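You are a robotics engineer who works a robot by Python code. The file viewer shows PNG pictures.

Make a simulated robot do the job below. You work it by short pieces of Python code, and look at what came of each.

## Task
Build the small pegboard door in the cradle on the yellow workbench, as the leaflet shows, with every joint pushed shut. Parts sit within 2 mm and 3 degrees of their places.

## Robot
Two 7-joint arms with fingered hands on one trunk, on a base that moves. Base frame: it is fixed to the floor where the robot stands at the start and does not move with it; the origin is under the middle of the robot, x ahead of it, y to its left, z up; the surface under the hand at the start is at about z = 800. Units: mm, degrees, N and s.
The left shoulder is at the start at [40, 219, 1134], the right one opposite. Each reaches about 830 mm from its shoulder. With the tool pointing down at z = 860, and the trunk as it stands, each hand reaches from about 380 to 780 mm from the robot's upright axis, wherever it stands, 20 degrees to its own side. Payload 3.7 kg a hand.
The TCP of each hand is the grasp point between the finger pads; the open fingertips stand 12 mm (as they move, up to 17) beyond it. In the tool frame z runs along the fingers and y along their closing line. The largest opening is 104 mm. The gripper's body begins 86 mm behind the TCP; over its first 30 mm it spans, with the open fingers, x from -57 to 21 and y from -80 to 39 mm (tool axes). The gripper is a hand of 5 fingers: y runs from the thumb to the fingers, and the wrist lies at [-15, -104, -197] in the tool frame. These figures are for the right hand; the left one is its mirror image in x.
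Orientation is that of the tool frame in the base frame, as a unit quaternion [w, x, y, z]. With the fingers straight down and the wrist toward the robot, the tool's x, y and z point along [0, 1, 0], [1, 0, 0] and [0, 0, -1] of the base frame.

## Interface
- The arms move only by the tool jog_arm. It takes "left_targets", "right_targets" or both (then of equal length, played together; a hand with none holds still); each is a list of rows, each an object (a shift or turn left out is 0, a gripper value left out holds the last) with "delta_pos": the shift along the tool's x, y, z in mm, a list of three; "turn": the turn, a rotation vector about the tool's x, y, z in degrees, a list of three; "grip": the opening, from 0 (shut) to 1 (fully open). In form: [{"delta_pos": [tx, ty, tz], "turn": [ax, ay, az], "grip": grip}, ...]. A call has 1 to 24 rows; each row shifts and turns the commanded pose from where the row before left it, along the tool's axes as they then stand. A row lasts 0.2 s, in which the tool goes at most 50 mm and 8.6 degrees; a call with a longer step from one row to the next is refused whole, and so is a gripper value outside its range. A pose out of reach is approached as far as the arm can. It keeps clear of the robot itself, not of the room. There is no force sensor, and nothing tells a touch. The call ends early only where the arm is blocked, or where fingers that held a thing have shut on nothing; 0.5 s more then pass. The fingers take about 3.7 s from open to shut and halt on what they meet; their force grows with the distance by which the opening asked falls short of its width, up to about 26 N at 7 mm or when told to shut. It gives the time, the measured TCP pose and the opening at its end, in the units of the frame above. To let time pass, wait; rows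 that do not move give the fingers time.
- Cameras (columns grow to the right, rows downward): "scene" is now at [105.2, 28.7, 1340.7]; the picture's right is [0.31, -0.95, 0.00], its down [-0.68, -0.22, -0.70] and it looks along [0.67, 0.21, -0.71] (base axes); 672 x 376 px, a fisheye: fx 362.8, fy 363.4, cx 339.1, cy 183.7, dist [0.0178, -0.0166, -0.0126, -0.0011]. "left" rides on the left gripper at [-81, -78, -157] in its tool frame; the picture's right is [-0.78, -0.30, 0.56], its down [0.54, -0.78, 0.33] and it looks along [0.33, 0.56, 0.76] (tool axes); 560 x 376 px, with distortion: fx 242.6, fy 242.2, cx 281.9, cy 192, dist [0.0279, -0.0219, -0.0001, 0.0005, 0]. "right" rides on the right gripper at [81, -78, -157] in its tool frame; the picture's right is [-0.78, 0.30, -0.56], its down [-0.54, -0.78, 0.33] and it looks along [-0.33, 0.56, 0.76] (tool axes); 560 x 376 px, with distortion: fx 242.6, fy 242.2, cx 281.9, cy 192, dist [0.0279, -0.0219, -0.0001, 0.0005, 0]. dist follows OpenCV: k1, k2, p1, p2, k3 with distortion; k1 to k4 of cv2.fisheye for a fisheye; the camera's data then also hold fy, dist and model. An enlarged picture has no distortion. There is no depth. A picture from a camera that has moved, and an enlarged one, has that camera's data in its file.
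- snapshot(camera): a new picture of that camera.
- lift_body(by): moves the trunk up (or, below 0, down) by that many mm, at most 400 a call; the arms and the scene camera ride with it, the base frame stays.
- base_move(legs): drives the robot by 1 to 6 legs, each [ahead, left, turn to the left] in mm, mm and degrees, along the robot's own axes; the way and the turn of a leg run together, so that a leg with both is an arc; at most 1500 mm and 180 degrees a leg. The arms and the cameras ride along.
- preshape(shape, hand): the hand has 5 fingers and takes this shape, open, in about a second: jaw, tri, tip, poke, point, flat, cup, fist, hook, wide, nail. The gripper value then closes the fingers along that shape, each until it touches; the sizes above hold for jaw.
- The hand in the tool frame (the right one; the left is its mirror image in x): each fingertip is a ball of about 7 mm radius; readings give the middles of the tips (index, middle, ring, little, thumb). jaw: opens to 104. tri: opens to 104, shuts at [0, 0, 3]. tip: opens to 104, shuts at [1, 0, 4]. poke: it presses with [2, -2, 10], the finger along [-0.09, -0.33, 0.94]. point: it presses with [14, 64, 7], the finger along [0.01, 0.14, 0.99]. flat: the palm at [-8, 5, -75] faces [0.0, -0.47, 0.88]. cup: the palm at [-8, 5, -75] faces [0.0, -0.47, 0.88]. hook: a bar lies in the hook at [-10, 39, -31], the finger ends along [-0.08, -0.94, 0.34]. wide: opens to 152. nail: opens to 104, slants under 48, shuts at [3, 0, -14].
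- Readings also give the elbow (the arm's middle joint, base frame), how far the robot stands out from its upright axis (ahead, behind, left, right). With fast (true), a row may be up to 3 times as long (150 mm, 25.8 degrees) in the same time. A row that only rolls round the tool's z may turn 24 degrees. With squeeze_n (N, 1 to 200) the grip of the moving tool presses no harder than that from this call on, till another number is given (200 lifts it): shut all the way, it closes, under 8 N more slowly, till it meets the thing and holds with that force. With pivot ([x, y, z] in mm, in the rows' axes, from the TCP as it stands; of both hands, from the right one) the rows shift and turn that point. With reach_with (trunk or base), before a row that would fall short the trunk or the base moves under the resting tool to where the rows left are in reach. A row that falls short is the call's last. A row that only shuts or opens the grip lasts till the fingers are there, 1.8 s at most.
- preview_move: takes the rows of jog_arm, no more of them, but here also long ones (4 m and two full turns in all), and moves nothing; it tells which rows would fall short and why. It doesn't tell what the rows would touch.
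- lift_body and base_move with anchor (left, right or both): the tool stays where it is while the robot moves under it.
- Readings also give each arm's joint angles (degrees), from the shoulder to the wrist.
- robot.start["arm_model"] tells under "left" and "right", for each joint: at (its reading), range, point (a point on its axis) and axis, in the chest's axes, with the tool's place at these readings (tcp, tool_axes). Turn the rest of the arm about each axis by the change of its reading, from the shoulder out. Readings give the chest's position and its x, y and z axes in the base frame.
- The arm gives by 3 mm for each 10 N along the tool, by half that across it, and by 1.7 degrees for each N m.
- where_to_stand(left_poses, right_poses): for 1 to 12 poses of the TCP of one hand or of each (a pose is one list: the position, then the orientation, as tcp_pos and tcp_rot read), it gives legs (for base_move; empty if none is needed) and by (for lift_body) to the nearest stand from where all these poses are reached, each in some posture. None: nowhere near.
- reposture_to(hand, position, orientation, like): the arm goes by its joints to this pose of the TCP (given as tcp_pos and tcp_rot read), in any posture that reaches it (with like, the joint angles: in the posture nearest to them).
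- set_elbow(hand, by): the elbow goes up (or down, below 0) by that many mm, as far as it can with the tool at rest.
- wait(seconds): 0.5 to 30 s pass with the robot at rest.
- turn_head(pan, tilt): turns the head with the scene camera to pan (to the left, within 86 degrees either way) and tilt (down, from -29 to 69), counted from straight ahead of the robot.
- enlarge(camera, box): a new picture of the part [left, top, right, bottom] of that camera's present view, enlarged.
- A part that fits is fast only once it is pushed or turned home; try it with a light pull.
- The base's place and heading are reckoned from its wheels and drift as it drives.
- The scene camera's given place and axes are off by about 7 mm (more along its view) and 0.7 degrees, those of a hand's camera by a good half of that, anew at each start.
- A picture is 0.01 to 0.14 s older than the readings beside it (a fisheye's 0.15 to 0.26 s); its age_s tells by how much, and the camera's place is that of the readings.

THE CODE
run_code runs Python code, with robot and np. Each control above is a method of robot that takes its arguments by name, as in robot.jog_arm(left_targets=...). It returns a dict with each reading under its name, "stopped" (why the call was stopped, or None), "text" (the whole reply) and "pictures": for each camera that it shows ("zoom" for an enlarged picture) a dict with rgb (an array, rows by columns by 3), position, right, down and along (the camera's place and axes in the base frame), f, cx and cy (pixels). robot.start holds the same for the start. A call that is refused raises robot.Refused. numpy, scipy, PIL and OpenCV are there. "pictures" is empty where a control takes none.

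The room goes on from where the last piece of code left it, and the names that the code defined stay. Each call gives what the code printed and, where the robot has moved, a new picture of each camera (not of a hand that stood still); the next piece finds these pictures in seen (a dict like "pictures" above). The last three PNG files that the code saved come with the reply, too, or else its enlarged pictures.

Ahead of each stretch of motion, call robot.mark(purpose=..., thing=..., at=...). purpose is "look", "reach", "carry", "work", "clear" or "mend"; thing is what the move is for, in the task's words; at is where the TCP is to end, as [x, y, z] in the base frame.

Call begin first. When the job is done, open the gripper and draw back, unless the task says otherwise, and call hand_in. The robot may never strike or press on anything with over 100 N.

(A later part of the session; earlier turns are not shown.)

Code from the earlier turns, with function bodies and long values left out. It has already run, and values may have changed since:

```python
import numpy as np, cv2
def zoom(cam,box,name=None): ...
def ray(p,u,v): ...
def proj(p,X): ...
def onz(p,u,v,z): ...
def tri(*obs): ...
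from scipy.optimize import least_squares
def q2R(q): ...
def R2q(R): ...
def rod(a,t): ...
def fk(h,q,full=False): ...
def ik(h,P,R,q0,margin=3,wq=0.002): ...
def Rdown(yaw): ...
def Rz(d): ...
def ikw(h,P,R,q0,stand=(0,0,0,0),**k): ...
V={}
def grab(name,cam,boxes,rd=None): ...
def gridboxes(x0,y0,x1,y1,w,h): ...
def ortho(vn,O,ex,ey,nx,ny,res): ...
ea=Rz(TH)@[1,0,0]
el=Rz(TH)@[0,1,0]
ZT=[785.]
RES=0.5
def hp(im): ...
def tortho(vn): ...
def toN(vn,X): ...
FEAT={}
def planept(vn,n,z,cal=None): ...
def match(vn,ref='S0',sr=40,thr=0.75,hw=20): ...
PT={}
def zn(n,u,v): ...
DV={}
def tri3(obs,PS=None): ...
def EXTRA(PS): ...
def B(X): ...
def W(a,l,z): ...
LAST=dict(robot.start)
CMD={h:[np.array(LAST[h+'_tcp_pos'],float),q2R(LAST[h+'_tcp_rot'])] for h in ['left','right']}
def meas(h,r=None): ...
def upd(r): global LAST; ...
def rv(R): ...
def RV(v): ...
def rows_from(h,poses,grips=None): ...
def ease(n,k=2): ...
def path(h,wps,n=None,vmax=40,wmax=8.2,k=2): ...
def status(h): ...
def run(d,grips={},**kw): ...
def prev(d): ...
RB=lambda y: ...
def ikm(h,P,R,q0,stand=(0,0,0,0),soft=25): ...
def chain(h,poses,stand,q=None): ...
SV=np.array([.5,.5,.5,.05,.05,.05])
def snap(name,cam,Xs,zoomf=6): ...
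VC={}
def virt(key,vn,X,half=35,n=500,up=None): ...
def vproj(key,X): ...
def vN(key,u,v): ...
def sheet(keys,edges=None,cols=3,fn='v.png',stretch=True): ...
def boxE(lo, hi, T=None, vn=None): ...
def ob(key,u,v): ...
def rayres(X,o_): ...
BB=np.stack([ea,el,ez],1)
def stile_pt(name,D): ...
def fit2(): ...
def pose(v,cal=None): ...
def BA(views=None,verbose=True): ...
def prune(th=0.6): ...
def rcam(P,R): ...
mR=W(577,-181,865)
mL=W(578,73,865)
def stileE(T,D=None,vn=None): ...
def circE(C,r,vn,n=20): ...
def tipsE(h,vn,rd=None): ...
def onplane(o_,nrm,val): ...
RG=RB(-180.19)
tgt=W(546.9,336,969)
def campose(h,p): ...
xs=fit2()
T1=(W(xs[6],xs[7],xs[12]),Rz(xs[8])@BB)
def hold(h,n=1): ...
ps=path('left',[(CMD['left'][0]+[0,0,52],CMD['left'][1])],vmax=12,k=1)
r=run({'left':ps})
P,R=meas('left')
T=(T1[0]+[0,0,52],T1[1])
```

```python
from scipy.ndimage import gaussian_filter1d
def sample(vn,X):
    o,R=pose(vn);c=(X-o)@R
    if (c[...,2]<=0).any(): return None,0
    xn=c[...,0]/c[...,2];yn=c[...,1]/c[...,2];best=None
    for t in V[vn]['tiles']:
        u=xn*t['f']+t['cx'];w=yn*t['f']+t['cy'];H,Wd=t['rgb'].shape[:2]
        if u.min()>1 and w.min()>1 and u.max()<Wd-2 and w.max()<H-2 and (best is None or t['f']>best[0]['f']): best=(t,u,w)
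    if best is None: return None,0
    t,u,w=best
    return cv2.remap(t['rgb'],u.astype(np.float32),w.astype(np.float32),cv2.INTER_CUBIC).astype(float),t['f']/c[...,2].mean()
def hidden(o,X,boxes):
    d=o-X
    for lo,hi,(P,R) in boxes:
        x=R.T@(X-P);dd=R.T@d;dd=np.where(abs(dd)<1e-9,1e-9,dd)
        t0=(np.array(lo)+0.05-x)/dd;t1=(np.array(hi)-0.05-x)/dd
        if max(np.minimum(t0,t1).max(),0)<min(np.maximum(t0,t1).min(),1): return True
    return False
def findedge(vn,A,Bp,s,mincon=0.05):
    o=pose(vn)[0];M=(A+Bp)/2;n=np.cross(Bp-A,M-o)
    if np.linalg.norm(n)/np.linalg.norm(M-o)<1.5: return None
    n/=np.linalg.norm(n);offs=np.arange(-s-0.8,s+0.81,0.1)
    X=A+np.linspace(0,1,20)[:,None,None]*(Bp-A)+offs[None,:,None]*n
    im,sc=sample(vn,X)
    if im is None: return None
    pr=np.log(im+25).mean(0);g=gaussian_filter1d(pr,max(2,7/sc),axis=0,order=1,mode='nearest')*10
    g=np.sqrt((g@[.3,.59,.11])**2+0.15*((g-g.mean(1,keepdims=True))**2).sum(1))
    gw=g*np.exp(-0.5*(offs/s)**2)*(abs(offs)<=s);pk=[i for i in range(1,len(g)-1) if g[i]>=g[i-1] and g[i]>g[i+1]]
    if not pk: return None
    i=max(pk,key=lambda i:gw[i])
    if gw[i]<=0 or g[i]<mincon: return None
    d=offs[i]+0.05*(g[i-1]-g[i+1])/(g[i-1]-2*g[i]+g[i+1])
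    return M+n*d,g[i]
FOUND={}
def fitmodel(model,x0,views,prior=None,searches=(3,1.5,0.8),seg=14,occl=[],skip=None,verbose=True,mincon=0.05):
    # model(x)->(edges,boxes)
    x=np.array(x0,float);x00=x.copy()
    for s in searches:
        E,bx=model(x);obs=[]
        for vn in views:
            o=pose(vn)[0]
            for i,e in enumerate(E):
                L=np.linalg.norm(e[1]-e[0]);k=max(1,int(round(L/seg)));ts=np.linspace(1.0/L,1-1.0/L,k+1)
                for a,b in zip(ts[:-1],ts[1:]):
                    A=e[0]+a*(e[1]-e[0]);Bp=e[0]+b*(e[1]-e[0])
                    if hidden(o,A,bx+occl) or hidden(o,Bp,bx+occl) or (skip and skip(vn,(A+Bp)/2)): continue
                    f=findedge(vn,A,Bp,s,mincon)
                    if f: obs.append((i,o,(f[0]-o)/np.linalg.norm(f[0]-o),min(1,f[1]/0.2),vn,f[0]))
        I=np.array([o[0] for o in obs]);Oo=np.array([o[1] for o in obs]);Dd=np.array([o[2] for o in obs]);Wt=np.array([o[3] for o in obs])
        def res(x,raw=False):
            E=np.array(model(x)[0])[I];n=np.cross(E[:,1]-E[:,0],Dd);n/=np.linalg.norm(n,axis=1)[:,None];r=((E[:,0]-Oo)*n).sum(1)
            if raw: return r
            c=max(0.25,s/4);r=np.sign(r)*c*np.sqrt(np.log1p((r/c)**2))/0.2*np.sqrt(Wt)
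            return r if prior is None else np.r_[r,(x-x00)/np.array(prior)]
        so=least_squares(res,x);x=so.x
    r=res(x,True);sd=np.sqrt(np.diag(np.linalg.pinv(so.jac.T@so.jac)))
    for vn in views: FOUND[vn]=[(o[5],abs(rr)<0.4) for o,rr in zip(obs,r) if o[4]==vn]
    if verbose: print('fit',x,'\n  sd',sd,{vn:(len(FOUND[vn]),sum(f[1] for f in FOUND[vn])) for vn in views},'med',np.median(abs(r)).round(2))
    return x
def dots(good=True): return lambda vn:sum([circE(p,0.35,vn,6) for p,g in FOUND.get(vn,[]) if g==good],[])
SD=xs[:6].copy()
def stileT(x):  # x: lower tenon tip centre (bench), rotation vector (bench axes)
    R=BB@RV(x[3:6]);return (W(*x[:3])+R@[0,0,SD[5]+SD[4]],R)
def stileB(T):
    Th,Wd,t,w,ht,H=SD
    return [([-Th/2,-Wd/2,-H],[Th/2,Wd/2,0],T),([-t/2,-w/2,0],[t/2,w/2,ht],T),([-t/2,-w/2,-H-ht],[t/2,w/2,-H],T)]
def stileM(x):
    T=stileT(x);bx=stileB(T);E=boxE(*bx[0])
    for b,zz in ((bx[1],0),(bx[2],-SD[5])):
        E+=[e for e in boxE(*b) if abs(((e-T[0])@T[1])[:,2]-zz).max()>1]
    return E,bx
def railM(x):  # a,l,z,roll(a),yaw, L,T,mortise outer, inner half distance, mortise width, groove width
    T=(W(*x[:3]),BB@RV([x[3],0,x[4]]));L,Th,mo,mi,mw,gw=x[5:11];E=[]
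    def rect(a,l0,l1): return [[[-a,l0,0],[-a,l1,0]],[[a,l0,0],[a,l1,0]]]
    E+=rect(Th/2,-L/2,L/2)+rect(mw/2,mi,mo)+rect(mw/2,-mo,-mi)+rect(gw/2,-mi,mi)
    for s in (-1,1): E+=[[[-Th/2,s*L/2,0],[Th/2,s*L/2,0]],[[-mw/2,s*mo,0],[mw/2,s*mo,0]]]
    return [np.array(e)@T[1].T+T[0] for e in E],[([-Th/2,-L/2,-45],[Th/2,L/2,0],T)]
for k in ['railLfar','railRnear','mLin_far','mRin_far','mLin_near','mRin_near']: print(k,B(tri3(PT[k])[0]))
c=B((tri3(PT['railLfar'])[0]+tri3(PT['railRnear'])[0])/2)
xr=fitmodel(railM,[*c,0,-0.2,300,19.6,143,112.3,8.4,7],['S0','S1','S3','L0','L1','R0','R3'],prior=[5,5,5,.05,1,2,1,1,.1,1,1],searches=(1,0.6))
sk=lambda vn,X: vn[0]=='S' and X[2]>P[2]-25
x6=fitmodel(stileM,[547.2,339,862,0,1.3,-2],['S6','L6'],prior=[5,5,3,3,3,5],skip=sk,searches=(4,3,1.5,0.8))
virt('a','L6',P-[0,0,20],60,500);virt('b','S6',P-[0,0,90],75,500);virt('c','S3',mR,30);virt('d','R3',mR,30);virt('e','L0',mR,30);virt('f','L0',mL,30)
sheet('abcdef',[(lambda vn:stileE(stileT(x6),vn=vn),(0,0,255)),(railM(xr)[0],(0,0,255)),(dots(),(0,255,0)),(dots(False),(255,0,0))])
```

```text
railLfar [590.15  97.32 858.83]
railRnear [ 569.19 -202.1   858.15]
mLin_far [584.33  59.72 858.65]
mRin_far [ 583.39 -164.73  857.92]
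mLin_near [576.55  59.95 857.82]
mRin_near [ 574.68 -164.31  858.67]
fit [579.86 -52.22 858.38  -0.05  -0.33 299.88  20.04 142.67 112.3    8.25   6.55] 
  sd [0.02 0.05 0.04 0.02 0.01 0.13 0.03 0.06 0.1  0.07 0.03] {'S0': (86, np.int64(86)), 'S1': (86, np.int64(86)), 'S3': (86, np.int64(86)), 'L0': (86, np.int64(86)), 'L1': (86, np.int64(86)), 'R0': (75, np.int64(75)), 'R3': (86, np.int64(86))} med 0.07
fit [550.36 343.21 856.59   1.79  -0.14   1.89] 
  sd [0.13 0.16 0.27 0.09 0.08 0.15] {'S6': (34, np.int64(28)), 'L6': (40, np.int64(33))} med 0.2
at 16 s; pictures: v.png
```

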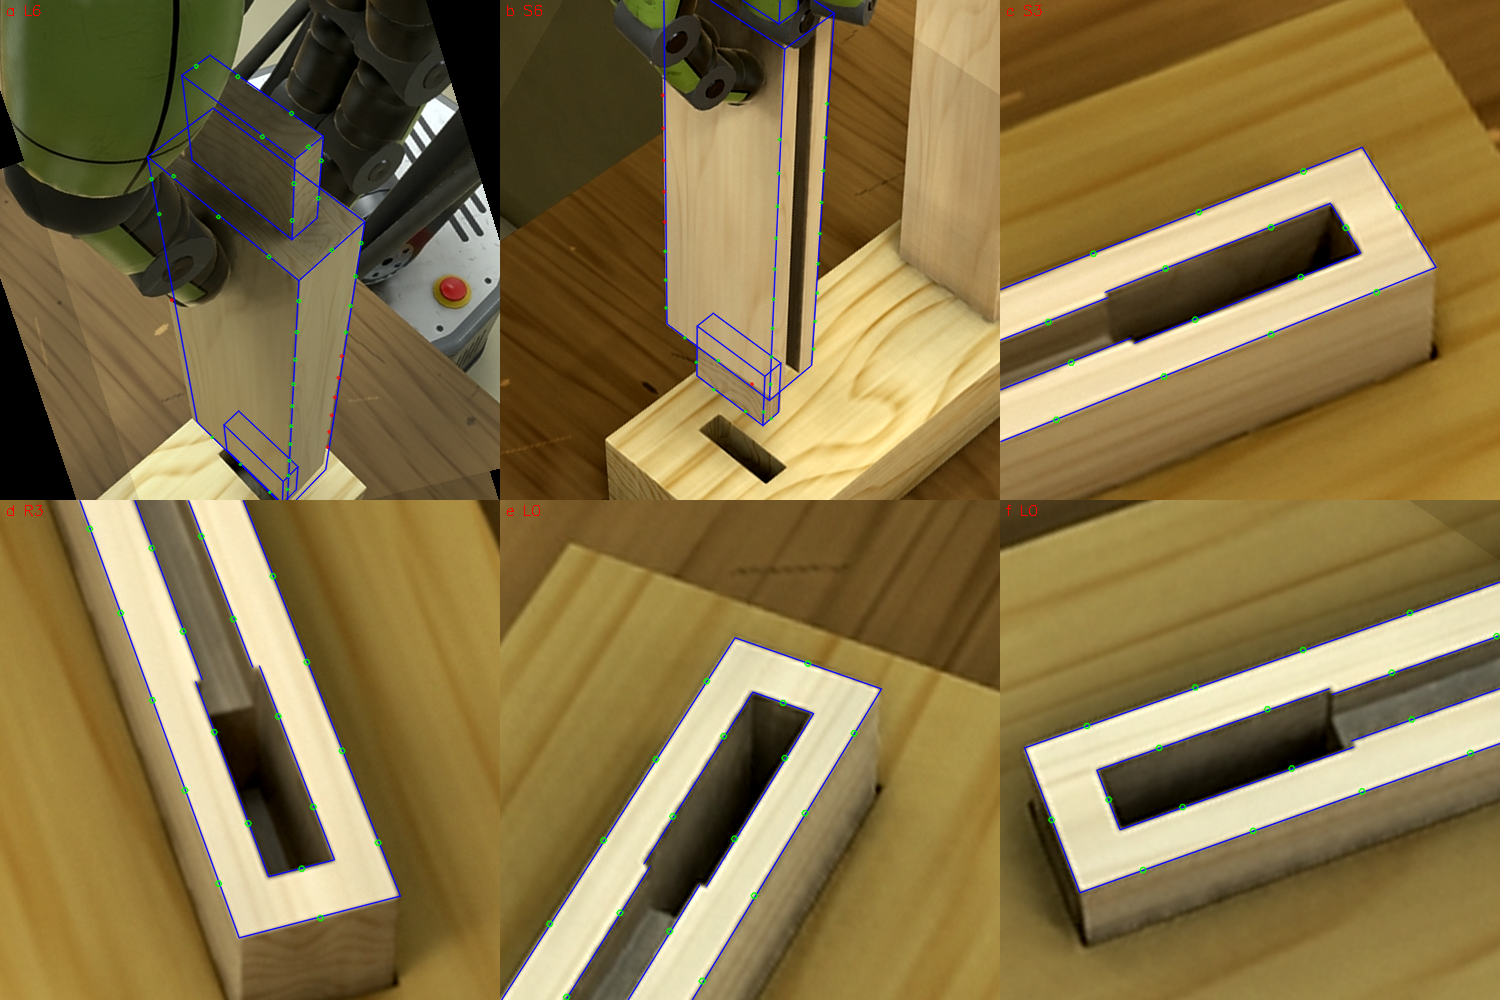

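```python
SD=np.array([19.8,44.8,7.7,29.7,25.0,150.])
x6=fitmodel(stileM,x6,['S6','L6'],prior=[5,5,3,3,3,5],skip=sk,searches=(1.5,0.8))
RRAIL=BB@RV([0,0,xr[4]]);PRAIL=W(*xr[:3])
MR=PRAIL+RRAIL@[0,-127.5,0];ML=PRAIL+RRAIL@[0,127.5,0];print(B(MR),B(ML))
def toolfor(Ptool,Rtool,Pp,Rp,Pt,Rt):
    D=Rt@Rp.T;return Pt+D@(Ptool-Pp),D@Rtool
Pm,Rm=meas('left');Pm=CMD['left'][0]+W(1.1,-0.6,0.8)
Pt,Rt=toolfor(Pm,Rm,W(*x6[:3]),BB@RV(x6[3:]),MR+[0,0,12],Rz(180)@RRAIL)
print(B(Pt),B(rv(Rt@RB(0).T)))
CMD['left']=[Pm,Rm]
ps=path('left',[(W(540,230,1042),RB(-135)),(W(560,-60,1062),RB(-45)),(Pt,Rt)],n=24,k=2)
print(max(np.linalg.norm(r['turn']) for r in rows_from('left',ps)),max(np.linalg.norm(r['delta_pos']) for r in rows_from('left',ps)))
r=prev({'left':ps+[(Pt-[0,0,40],Rt)][:0]})
if 'every row is in reach' in r['text']:
    robot.mark(purpose='carry',thing='stile to the right mortise',at=[float(x) for x in Pt])
    r=run({'left':ps});print(r['left_fingertips'])
```

```text
fit [550.27 343.21 856.86   1.81  -0.13   1.95] 
  sd [0.12 0.15 0.27 0.09 0.08 0.15] {'S6': (33, np.int64(28)), 'L6': (38, np.int64(31))} med 0.18
[ 579.12 -179.72  858.38] [580.59  75.28 858.38]
[ 581.22 -177.2  1035.49] [ 1.58 -0.01 -2.32]
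8.07974934914012 27.974285924952053
every row is in reach
left fingertips at the last pose, as now bent (base frame): [[619.0, 31.0, 1034.0], [614.0, 45.0, 1031.0], [594.0, 55.0, 1102.0], [589.0, 66.0, 1108.0], [590.0, 27.0, 1034.0]]
left t 21.4 bench [ 580.88 -176.89 1035.  ] meas-cmd [-0.34  0.31 -0.49] rot [-0.18 -0.4  -0.37] gap 14.1 q [111.9, 6.9, -116.3, 94.2, 73.3, -75.7, 107.7] chest [88.6, 33.1, 1233.5]
[[-8.0, 11.3, 2.3], [8.3, 10.2, 4.6], [25.1, -4.0, -66.0], [36.5, -5.6, -70.6], [0.1, -18.3, 1.8]]
at 21 s; pictures: scene, left
```

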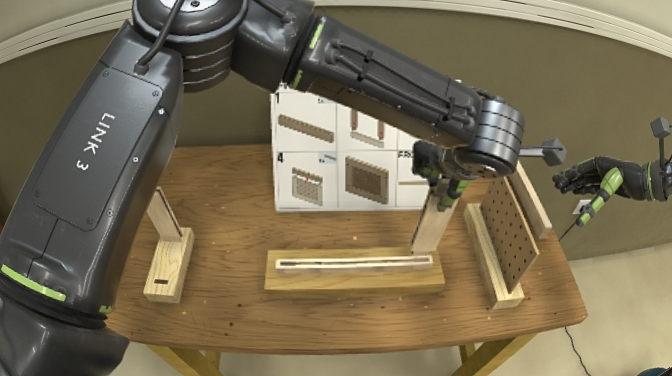

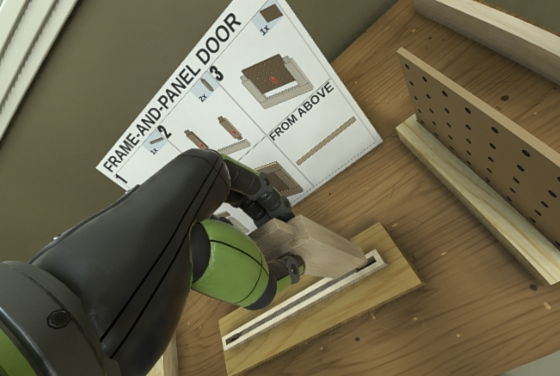

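```python
def featmap():
    global FM,REFO
    FM={i:np.mean([planept(k,x,ZT[0]) for k,x in f.items()],0) for i,f in FEAT.items() if len(f)>=3}
    REFO=tortho('S0')
featmap()
def reg(vn,sr=8,thr=.72,hw=20,verbose=True):
    g0,m0,O=REFO;J,I=np.mgrid[-(hw+sr)-14:hw+sr+15,-(hw+sr)-14:hw+sr+15];XS=[];NS=[]
    for i,X in FM.items():
        X0=planept('S0',FEAT[i]['S0'],ZT[0])
        im,sc=sample(vn,X0-I[...,None]*RES*el-J[...,None]*RES*ea)
        if im is None: continue
        T=cv2.getRectSubPix(g0,(2*hw+1,)*2,(float(-(X0-O)@el/RES),float(-(X0-O)@ea/RES)))
        r=cv2.matchTemplate(hp(im.astype(np.uint8))[14:-14,14:-14],T,cv2.TM_CCOEFF_NORMED);_,mx,_,(a,b)=cv2.minMaxLoc(r)
        if mx<thr or a in(0,2*sr) or b in(0,2*sr): continue
        da=0.5*(r[b,a-1]-r[b,a+1])/(r[b,a-1]-2*r[b,a]+r[b,a+1]);db=0.5*(r[b-1,a]-r[b+1,a])/(r[b-1,a]-2*r[b,a]+r[b+1,a])
        XS.append(X);NS.append(toN(vn,X0-el*(a-sr+da)*RES-ea*(b-sr+db)*RES)[0])
    if len(XS)<2: print(vn,'no features');return
    XS=np.array(XS);NS=np.array(NS);D=np.linalg.norm(XS-pose(vn)[0],axis=1)[:,None]
    def f(x):
        DV[vn]=x.copy();r=((toN(vn,XS)-NS)*D).ravel()/0.15
        return np.r_[r/np.sqrt(1+(r/2)**2)**0.8,x/V[vn].get('sv',SV)]
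    s=least_squares(f,DV.get(vn,np.zeros(6)));f(s.x)
    if verbose: print(vn,len(XS),'feat',DV[vn],'med',np.median(abs(s.fun[:-6]*.15)).round(2))
def regrail(vn,occl=[],verbose=True,near=None,rad=90):
    # small final shift of the view so that the rail's edges agree
    E,bx=railM(xr);obs=[];o=pose(vn)[0]
    for e in E:
        L=np.linalg.norm(e[1]-e[0]);k=max(1,int(round(L/10)));ts=np.linspace(1/L,1-1/L,k+1)
        for a,b in zip(ts[:-1],ts[1:]):
            A=e[0]+a*(e[1]-e[0]);Bp=e[0]+b*(e[1]-e[0])
            if near is not None and np.linalg.norm(A-near)>rad: continue
            if hidden(o,A,occl) or hidden(o,Bp,occl): continue
            f=findedge(vn,A,Bp,0.9,0.12)
            if f:
                n=np.cross(Bp-A,f[0]-o);n/=np.linalg.norm(n);obs.append((n,n@(f[0]-A)))
    if len(obs)<3: print(vn,'rail not seen');return
    N=np.array([o[0] for o in obs]);d=np.array([o[1] for o in obs])
    s=least_squares(lambda x:np.r_[(N@x-d)/0.1,x/0.7],np.zeros(3),loss='cauchy')
    if verbose: print(vn,'rail seen shifted by',B(s.x),len(obs),np.median(abs(N@s.x-d)).round(2))
    return s.x
NV=[6]
def lookstile(M,x0,cams='SLR',show=True):
    NV[0]+=1;n=NV[0];P,R=meas('left');vs=[c+str(n) for c in cams]
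    for vn in vs:
        cam={'S':'scene','L':'left','R':'right'}[vn[0]]
        snap(vn,cam,[M+[0,0,12]],6)
        if cam=='left': snap(vn,cam,[P+[0,0,5]],3);snap(vn,cam,[M+W(110,-40,-55),M+W(-90,-30,-55)],2.5)
        else: snap(vn,cam,[M+[0,0,100]],5);snap(vn,cam,[M+W(0,0,-55)],3)
        reg(vn)
    sk=lambda vn,X: (vn[0]=='S' and X[2]>P[2]-25) or (vn[0]=='L' and (R.T@(X-P))[0]>0 and (R.T@(X-P))[2]<50)
    x=fitmodel(stileM,x0,vs,prior=[5,5,3,3,3,5],skip=sk,searches=(3,2,1.2,0.8),occl=railM(xr)[1])
    big=[(np.array(a)-1.5,np.array(b)+1.5,T) for a,b,T in stileM(x)[1]]
    for vn in vs: regrail(vn,big,near=M)
    print('tip - mortise',B(W(*x[:3])-M),'rot',x[3:]-[0,0,xr[4]])
    showstile(vs,M,x);return x
def showstile(vs,M,x):
    ks=[]
    for vn in vs: virt(vn+'a',vn,M+[0,0,12],32);ks.append(vn+'a')
    for vn in vs: virt(vn+'b',vn,M+[0,0,110+30*(vn[0]=='L')],70);ks.append(vn+'b')
    sheet(ks,[(lambda vn:stileE(stileT(x),SD,vn=vn),(0,0,255)),(railM(xr)[0],(255,0,255)),(dots(),(0,255,0)),(dots(False),(255,0,0))],cols=len(vs))
    sheet(ks[:len(vs)],fn='w.png')
x7=lookstile(MR,[*B(MR+[0,0,12]),0,0,0])
```

```text
S7 27 feat [-0.12  0.49 -0.41 -0.    0.01 -0.04] med 0.11
L7 18 feat [ 0.66  0.78  0.03 -0.02  0.05  0.05] med 0.08
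R7 14 feat [ 0.14 -0.05 -0.7   0.03  0.02  0.04] med 0.05
fit [ 577.51 -179.29  872.82   -0.17   -0.46   -2.46] 
  sd [0.1  0.19 0.22 0.09 0.05 0.16] {'S7': (14, np.int64(9)), 'L7': (27, np.int64(16)), 'R7': (33, np.int64(23))} med 0.29
S7 rail seen shifted by [-0.27 -0.1   0.01] 40 0.05
L7 rail seen shifted by [-0.16  0.05  0.52] 25 0.06
R7 rail seen shifted by [-0.34 -0.06  0.02] 20 0.03
tip - mortise [-1.61  0.42 14.45] rot [-0.17 -0.46 -2.13]
at 21 s; pictures: v.png, w.png
```

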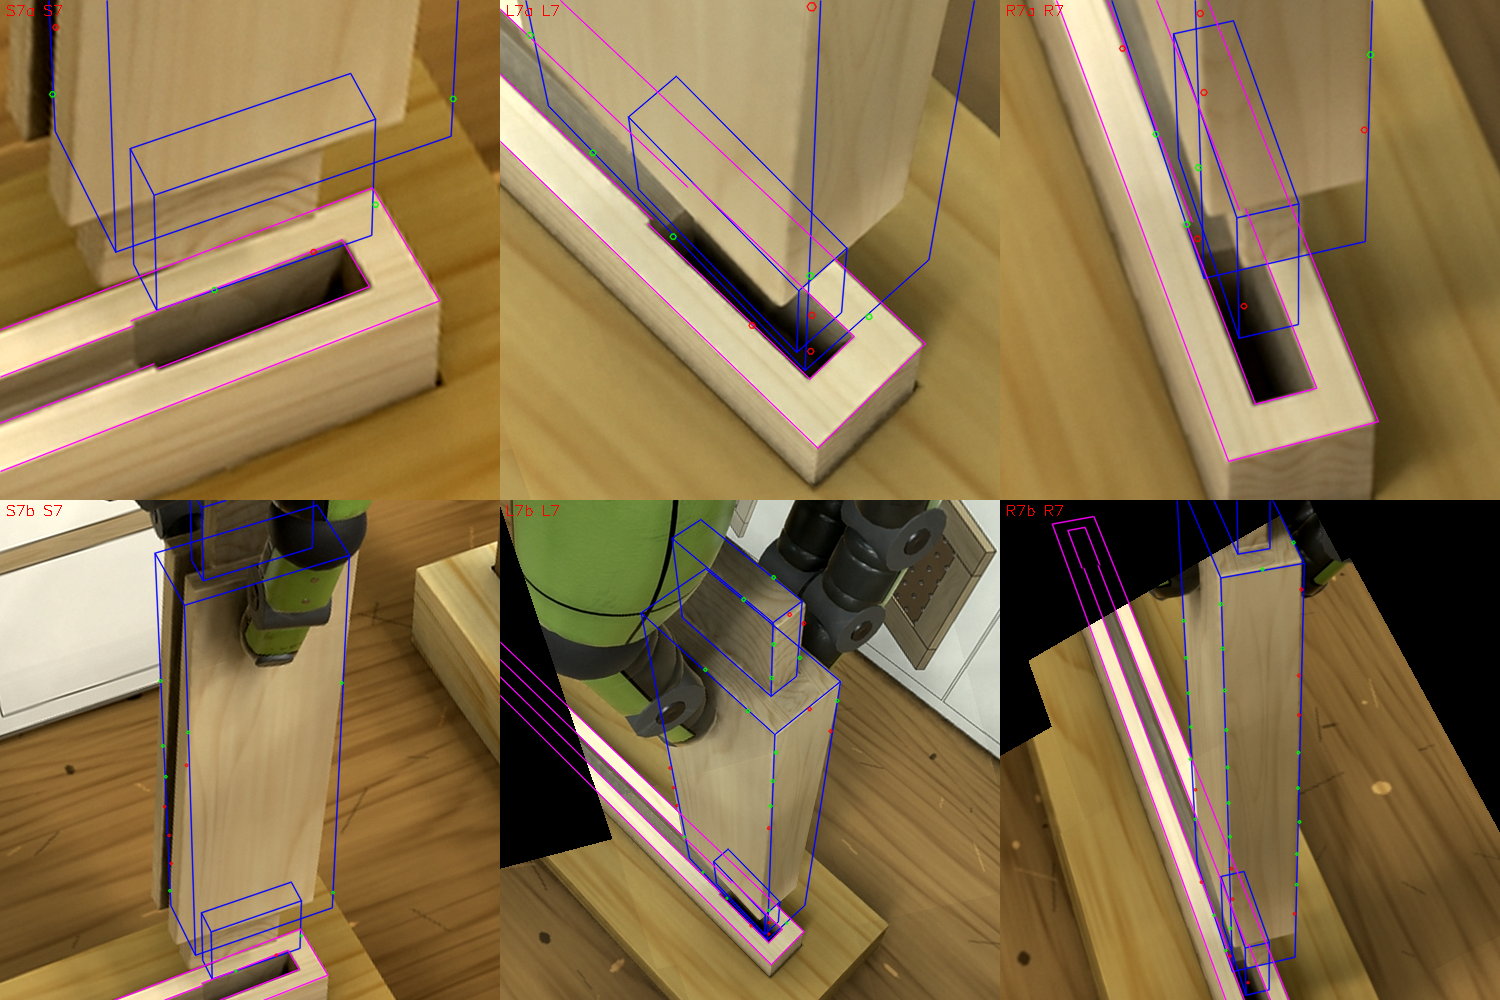

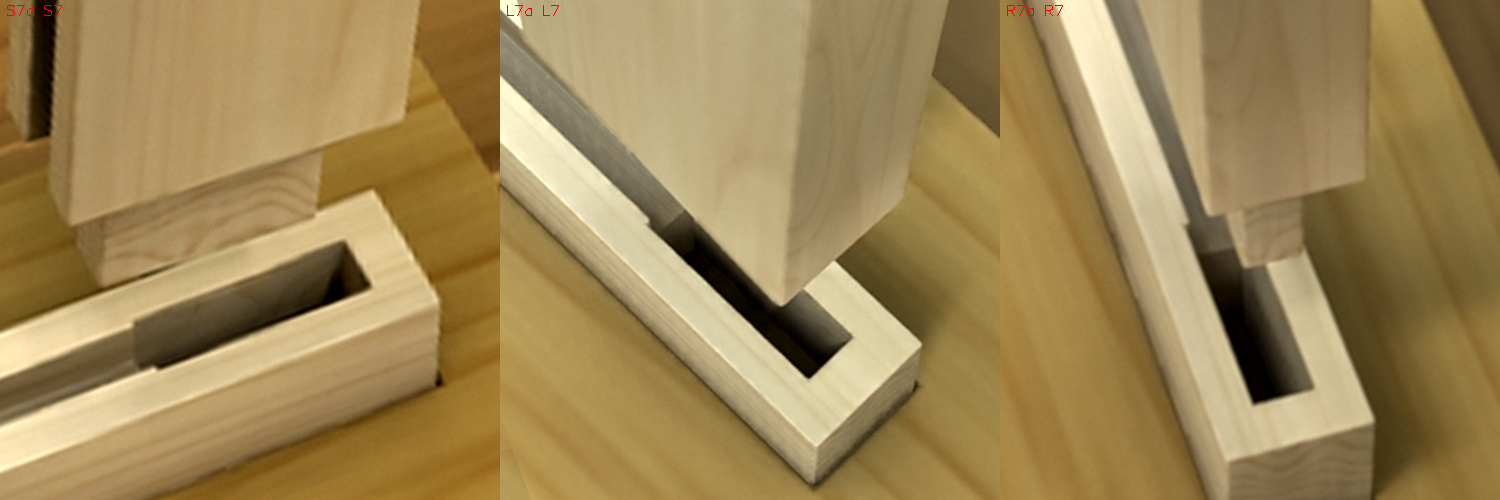

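```python
def cornerfit(O,x0):
    def f(x):
        P,R=stileT(x);return np.concatenate([rayres(P+R@stile_pt(n,SD),o) for n,o in O])
    s=least_squares(f,x0);print('corner fit',s.x,s.fun.std().round(2));return s.x
VC['L7b']['off']=(500,500);VC['R7b']['off']=(1000,500)
O=[('bs_nl',ob('S7a',71,225)),('bs_nr',ob('S7a',404,121)),('tip_nl',ob('S7a',101,288)),('tip_nr',ob('S7a',315,216)),('bs_nr',ob('L7a',782,308)),('bs_fr',ob('L7a',903,199)),('bs_nr',ob('R7a',1210,216)),('bs_fr',ob('R7a',1366,180)),('tip_fr',ob('R7a',1303,255)),('sh_fr',ob('L7b',840,682)),('sh_nr',ob('L7b',775,734)),('sh_fr',ob('R7b',1304,563))]
x7=cornerfit(O,x7)
def refit(n,M,x0,cams='SLR',searches=(1.5,1.0,0.7)):
    vs=[c+str(n) for c in cams];P,R=meas('left')
    sk=lambda vn,X: (vn[0]=='S' and X[2]>P[2]-25) or (vn[0]=='L' and (R.T@(X-P))[0]>0 and (R.T@(X-P))[2]<50)
    x=fitmodel(stileM,x0,vs,prior=[5,5,3,3,3,5],skip=sk,searches=searches,occl=railM(xr)[1])
    print('tip - mortise',B(W(*x[:3])-M),'rot',x[3:]-[0,0,xr[4]]);showstile(vs,M,x);return x
x7=refit(7,MR,x7)
def inhand(vn,x):
    o,Rc=pose(vn);T=stileT(x);Rt=Rc@RV([-38.65,-38.5,-143.57]).T
    return Rt.T@(W(*x[:3])-o)+[-81,-78,-157],Rt.T@(T[0]-o)+[-81,-78,-157]
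print(inhand('L6',x6),inhand('L7',x7))
```

```text
corner fit [ 580.31 -172.35  877.67    2.81   -1.89   -2.06] 0.43
fit [ 580.49 -172.79  877.54    2.6    -1.97   -2.32] 
  sd [0.07 0.09 0.16 0.05 0.04 0.13] {'S7': (33, np.int64(32)), 'L7': (36, np.int64(26)), 'R7': (35, np.int64(27))} med 0.16
tip - mortise [ 1.37  6.93 19.17] rot [ 2.6  -1.97 -1.99]
(array([ -6.83,  -4.53, 163.54]), array([ -2.25,  -4.88, -11.4 ])) (array([ -0.27,  -4.8 , 158.06]), array([ -3.92,  -9.47, -16.84]))
at 21 s; pictures: v.png, w.png
```

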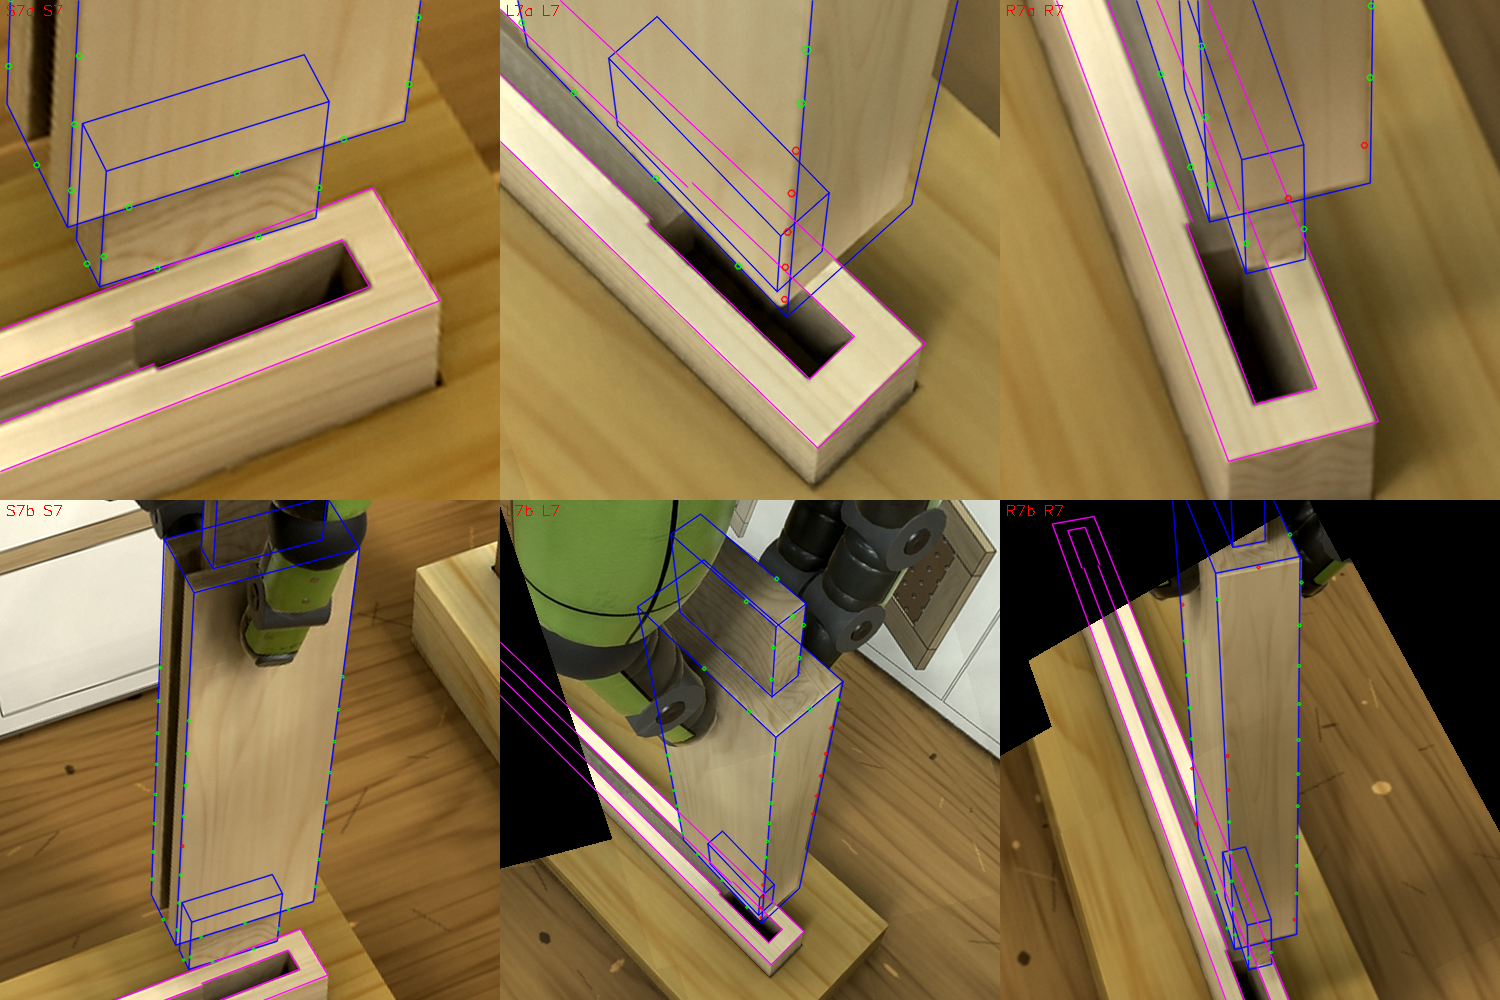

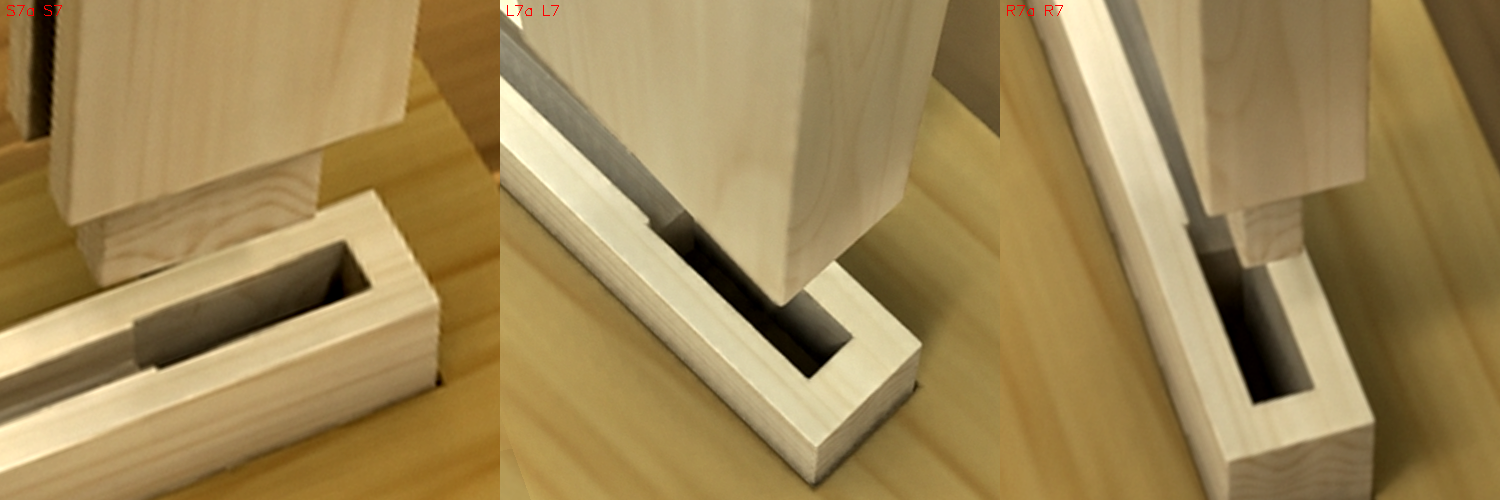

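```python
grab('L7','left',gridboxes(170,100,560,376,160,108))
V['L7']['sv']=SV*8;reg('L7')
big=[(np.array(a)-1.5,np.array(b)+1.5,T) for a,b,T in stileM(x7)[1]]
regrail('L7',big,near=MR)
def camview(key,vn,tp,half,n=750):
    o,Rc=pose(vn);Rt=Rc@RV([-38.65,-38.5,-143.57] if vn[0]=='L' else [-38.65,38.4,143.6]).T
    return virt(key,vn,o+Rt@(np.array(tp)-[-81 if vn[0]=='L' else 81,-78,-157]),half,n,up=-Rt[:,2])
xa=refit(7,MR,x7,'SR');xb=refit(7,MR,x7,'L');x7=refit(7,MR,x7)
camview('a','L6',[0,0,10],60);camview('b','L7',[0,0,10],60);sheet('ab',fn='w.png')
print(V['L7']['tiles'][0]['position'],V['L7']['tiles'][-1]['position'])
```

```text
L7 31 feat [ 0.73  0.21  0.32 -0.09  0.05  0.08] med 0.06
L7 rail seen shifted by [ 0.05  0.12 -0.19] 34 0.06
fit [ 580.13 -172.55  877.97    2.9    -1.64   -2.01] 
  sd [0.1  0.11 0.19 0.07 0.06 0.13] {'S7': (33, np.int64(33)), 'R7': (37, np.int64(30))} med 0.11
tip - mortise [ 1.    7.17 19.59] rot [ 2.9  -1.64 -1.69]
fit [ 581.61 -170.77  873.9     2.78   -1.64   -2.06] 
  sd [0.17 0.2  0.73 0.08 0.1  0.19] {'L7': (42, np.int64(39))} med 0.08
tip - mortise [ 2.49  8.95 15.53] rot [ 2.78 -1.64 -1.74]
fit [ 580.48 -172.75  877.56    2.68   -1.88   -2.46] 
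  sd [0.07 0.09 0.15 0.05 0.04 0.12] {'S7': (33, np.int64(31)), 'L7': (36, np.int64(29)), 'R7': (39, np.int64(29))} med 0.15
tip - mortise [ 1.36  6.96 19.19] rot [ 2.68 -1.88 -2.13]
[ 556.1  -70.2 1190.9] [ 556.1  -70.2 1190.9]
at 21 s; pictures: v.png, w.png
```

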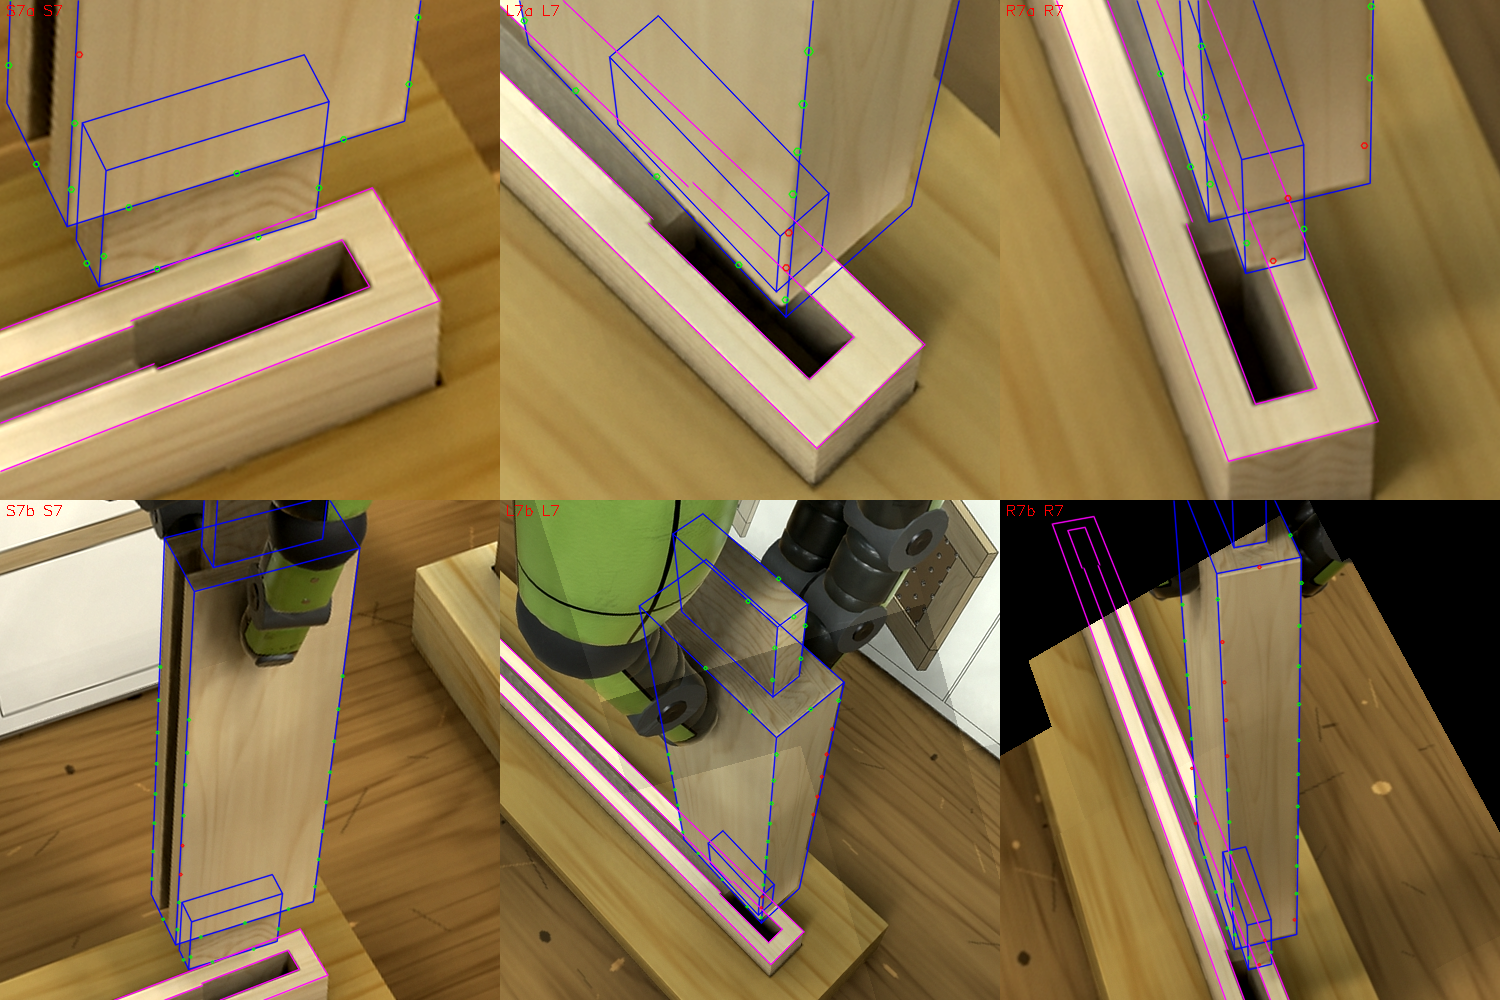

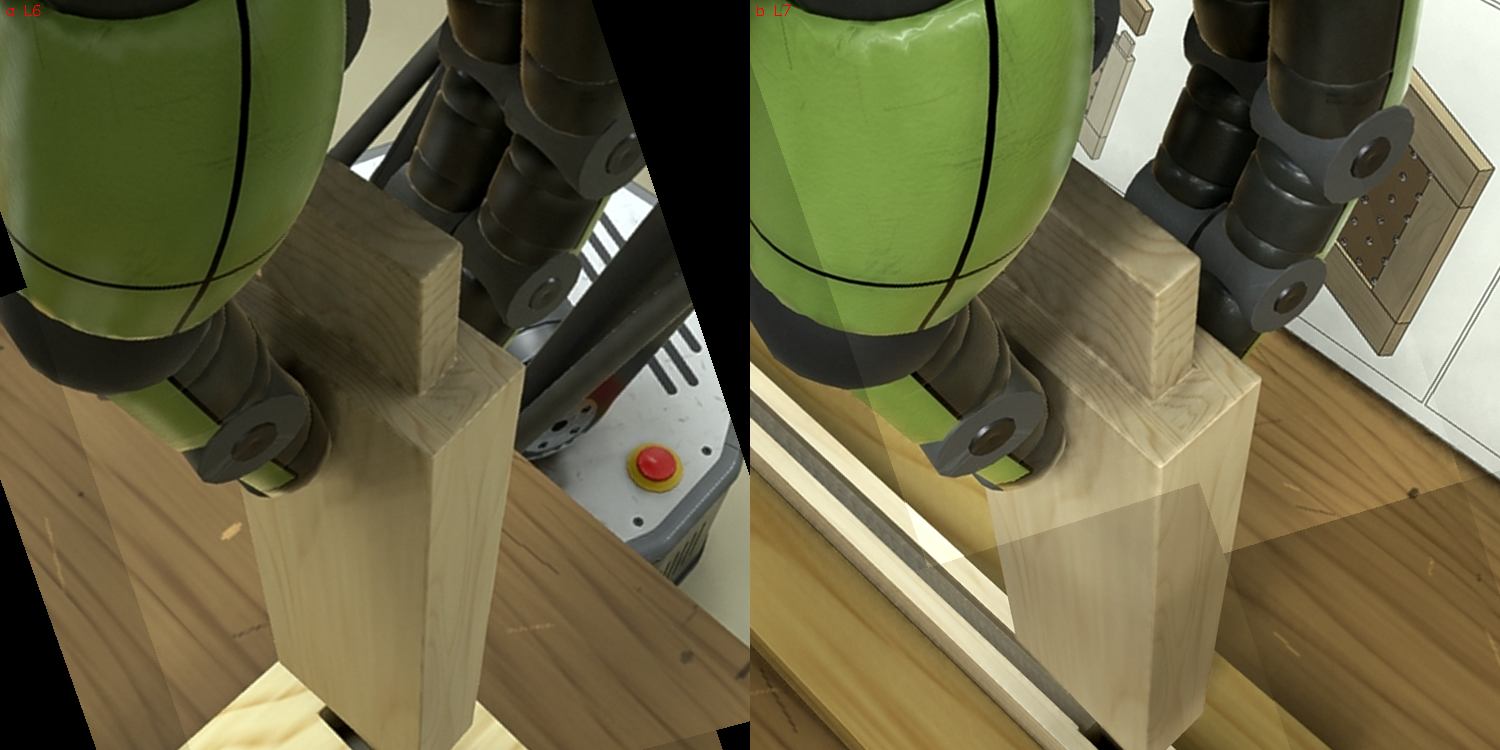

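```python
def stileM2(x):
    global SD
    SD=np.array(x[6:12]);return stileM(x[:6])
SD0=SD.copy();P,R=meas('left')
snap('R7','right',[MR+[0,0,180],MR+[0,0,60]],6);snap('S7','scene',[MR+[0,0,180]],6)
sk=lambda vn,X: (vn[0]=='S' and X[2]>P[2]-25 and (R.T@(X-P))[0]<5) or (vn[0]=='L' and (R.T@(X-P))[0]>0 and (R.T@(X-P))[2]<50)
for H,dz in ((150,0),(147,0.5),(145,1)):
    x0=np.r_[580.3,-172.2,877.6+dz,2.8,-1.65,-2.05,SD0];x0[11]=H
    xx=fitmodel(stileM2,x0,['S7','L7','R7'],prior=[5,5,3,3,3,5,1,1,1,1,2,5],skip=sk,searches=(2,1.5,1,0.7),occl=railM(xr)[1],seg=9)
SD=xx[6:].copy();showstile(['S7','L7','R7'],MR,xx[:6])
x2=fitmodel(stileM2,np.r_[547.2,338,809.9,0,0,-0.2,SD0],['S0','S1','S3','L3','L0'],prior=[5,5,3,3,3,5,1,1,1,1,2,5],skip=lambda vn,X:X[2]<833 or (vn=='L0' and X[2]<960),searches=(1.5,1,0.7),seg=9)
SD=xx[6:].copy()
```

```text
fit [ 580.23 -172.46  877.67    2.77   -1.75   -2.02   19.38   44.09    7.88   29.06   24.96  149.22] 
  sd [0.07 0.07 0.2  0.03 0.03 0.08 0.06 0.08 0.12 0.16 0.17 0.22] {'S7': (69, np.int64(53)), 'L7': (67, np.int64(62)), 'R7': (84, np.int64(79))} med 0.11
fit [ 580.23 -172.46  877.67    2.76   -1.75   -2.02   19.38   44.09    7.88   29.06   24.96  149.21] 
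  sd [0.07 0.07 0.2  0.03 0.03 0.08 0.06 0.08 0.12 0.16 0.17 0.22] {'S7': (69, np.int64(53)), 'L7': (67, np.int64(62)), 'R7': (84, np.int64(79))} med 0.11
fit [ 580.22 -172.46  877.67    2.76   -1.74   -2.02   19.38   44.09    7.88   29.06   24.96  149.21] 
  sd [0.07 0.07 0.2  0.03 0.03 0.08 0.06 0.08 0.12 0.16 0.17 0.22] {'S7': (69, np.int64(53)), 'L7': (67, np.int64(62)), 'R7': (84, np.int64(79))} med 0.11
fit [546.8  337.63 808.69  -0.06   0.03  -0.79  19.91  44.59   7.76  29.6   25.23 151.28] 
  sd [0.14 0.13 0.25 0.05 0.04 0.1  0.05 0.08 0.08 0.11 0.1  0.23] {'S0': (83, np.int64(82)), 'S1': (82, np.int64(71)), 'S3': (81, np.int64(76)), 'L3': (83, np.int64(77)), 'L0': (33, np.int64(31))} med 0.08
at 21 s; pictures: v.png, w.png
```

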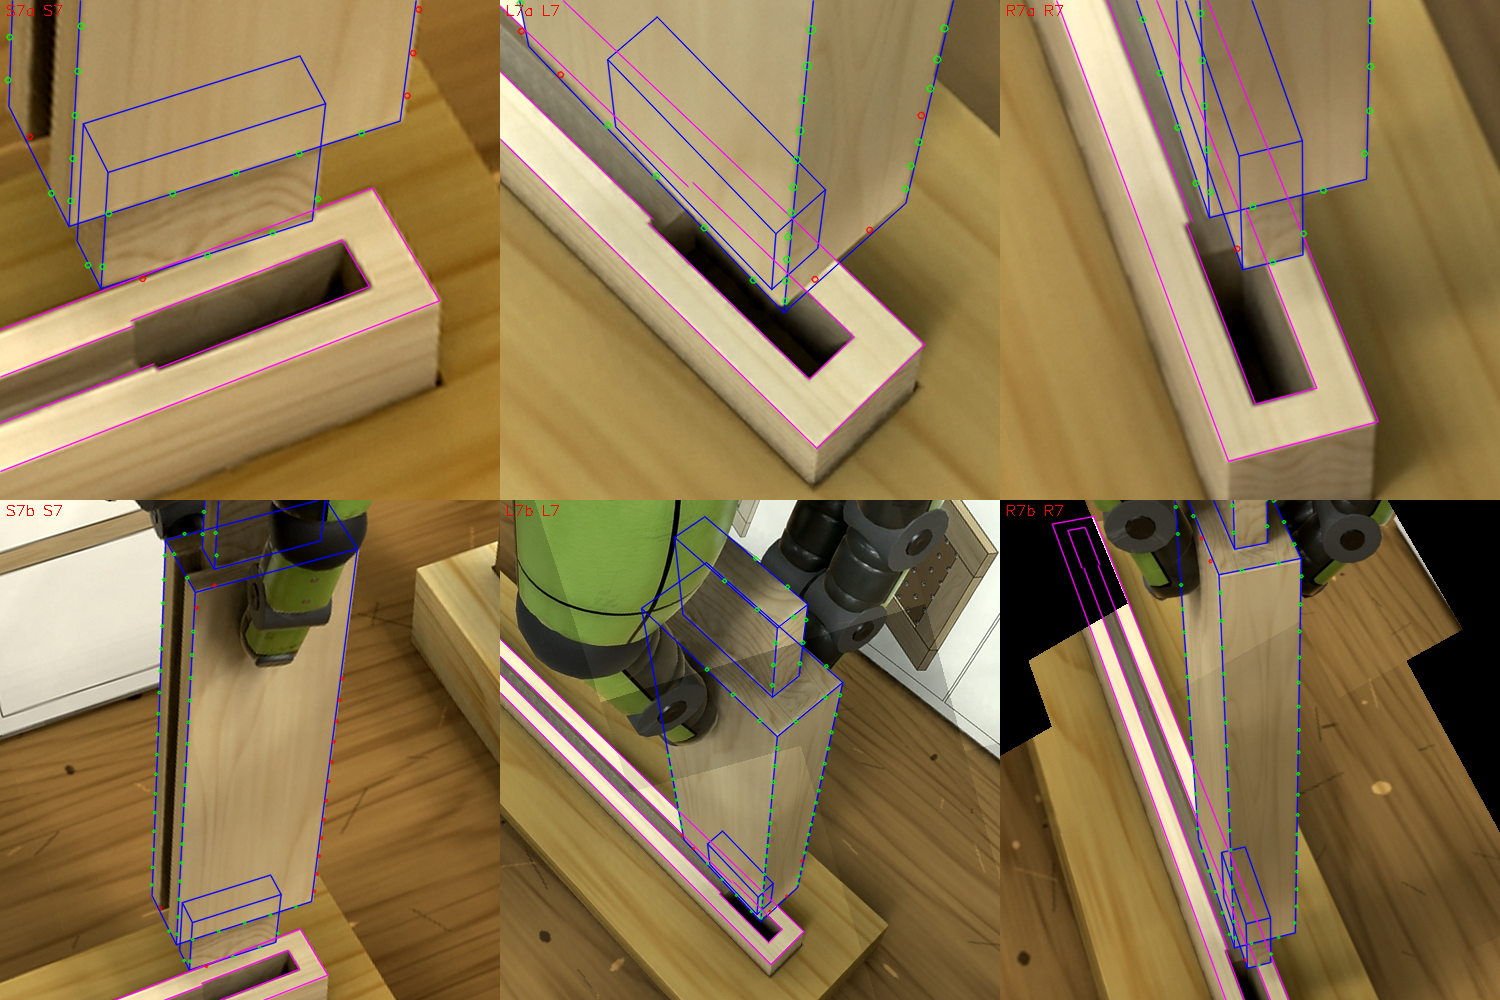

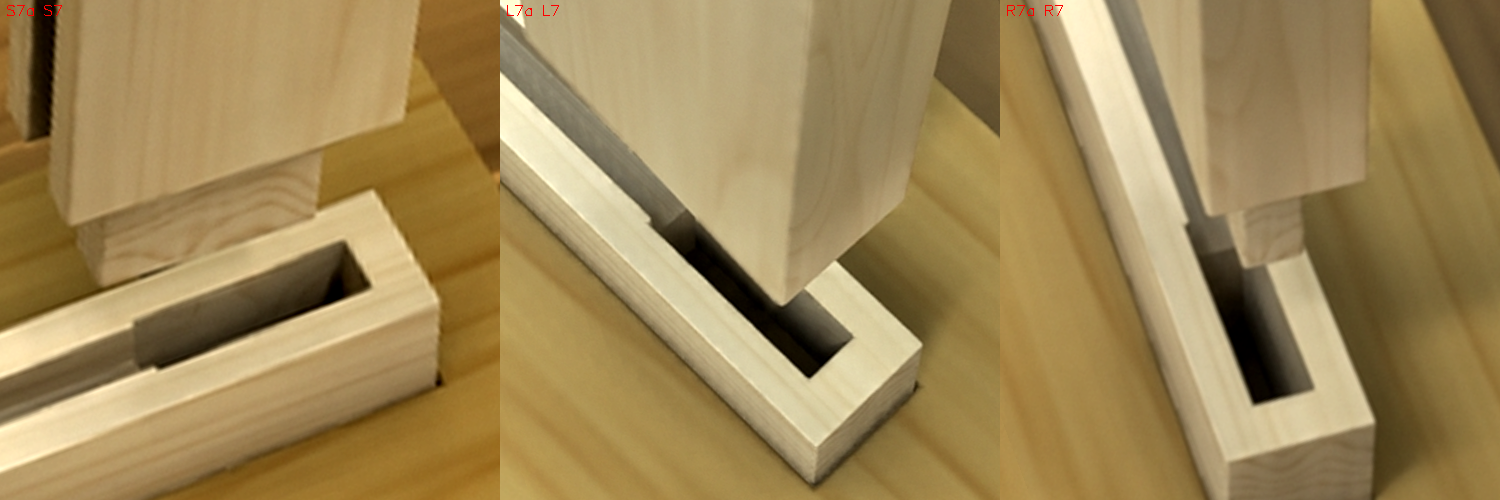

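```python
SD=np.array([19.5,44.4,7.7,29.4,25.,149.5]);x7=xx[:6].copy()
def aim(h,x,Pt,Rt):
    Pc,Rc=CMD[h];return toolfor(Pc,Rc,W(*x[:3]),BB@RV(x[3:6]),Pt,Rt)
Pt,Rt=aim('left',x7,MR+[0,0,3.5],RRAIL)
robot.mark(purpose='carry',thing='stile to the right mortise',at=[float(x) for x in Pt])
r=run({'left':path('left',[(Pt,Rt)],n=4,k=1)});print(r['left_fingertips'])
x8=lookstile(MR,[*B(MR+[0,0,3.5]),0,0,xr[4]])
```

```text
left t 22.7 bench [ 583.52 -176.37 1020.1 ] meas-cmd [-1.45  0.38  0.48] rot [-0.09 -0.25  0.04] gap 15.1 q [109.5, 8.4, -116.4, 94.0, 72.1, -73.7, 110.2] chest [88.6, 33.2, 1233.5]
[[-7.5, 11.4, 0.6], [8.3, 10.2, 4.6], [25.1, -4.0, -66.0], [36.5, -5.6, -70.6], [0.1, -18.3, 1.8]]
S8 27 feat [-0.22  0.48 -0.28  0.    0.01 -0.04] med 0.08
L8 17 feat [-0.3   0.53 -0.73 -0.01  0.05  0.13] med 0.08
R8 14 feat [ 0.22 -0.14 -0.78  0.02  0.02  0.05] med 0.06
fit [ 579.15 -179.55  860.24   -0.31   -0.11    0.17] 
  sd [0.06 0.07 0.13 0.04 0.04 0.1 ] {'S8': (33, np.int64(31)), 'L8': (42, np.int64(41)), 'R8': (42, np.int64(40))} med 0.1
S8 rail seen shifted by [-0.32 -0.11  0.04] 35 0.05
L8 rail seen shifted by [-0.16 -0.02  0.3 ] 25 0.06
R8 rail seen shifted by [-0.29 -0.01 -0.13] 20 0.02
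tip - mortise [0.03 0.16 1.86] rot [-0.31 -0.11  0.49]
at 23 s; pictures: scene, left, v.png, w.png
```

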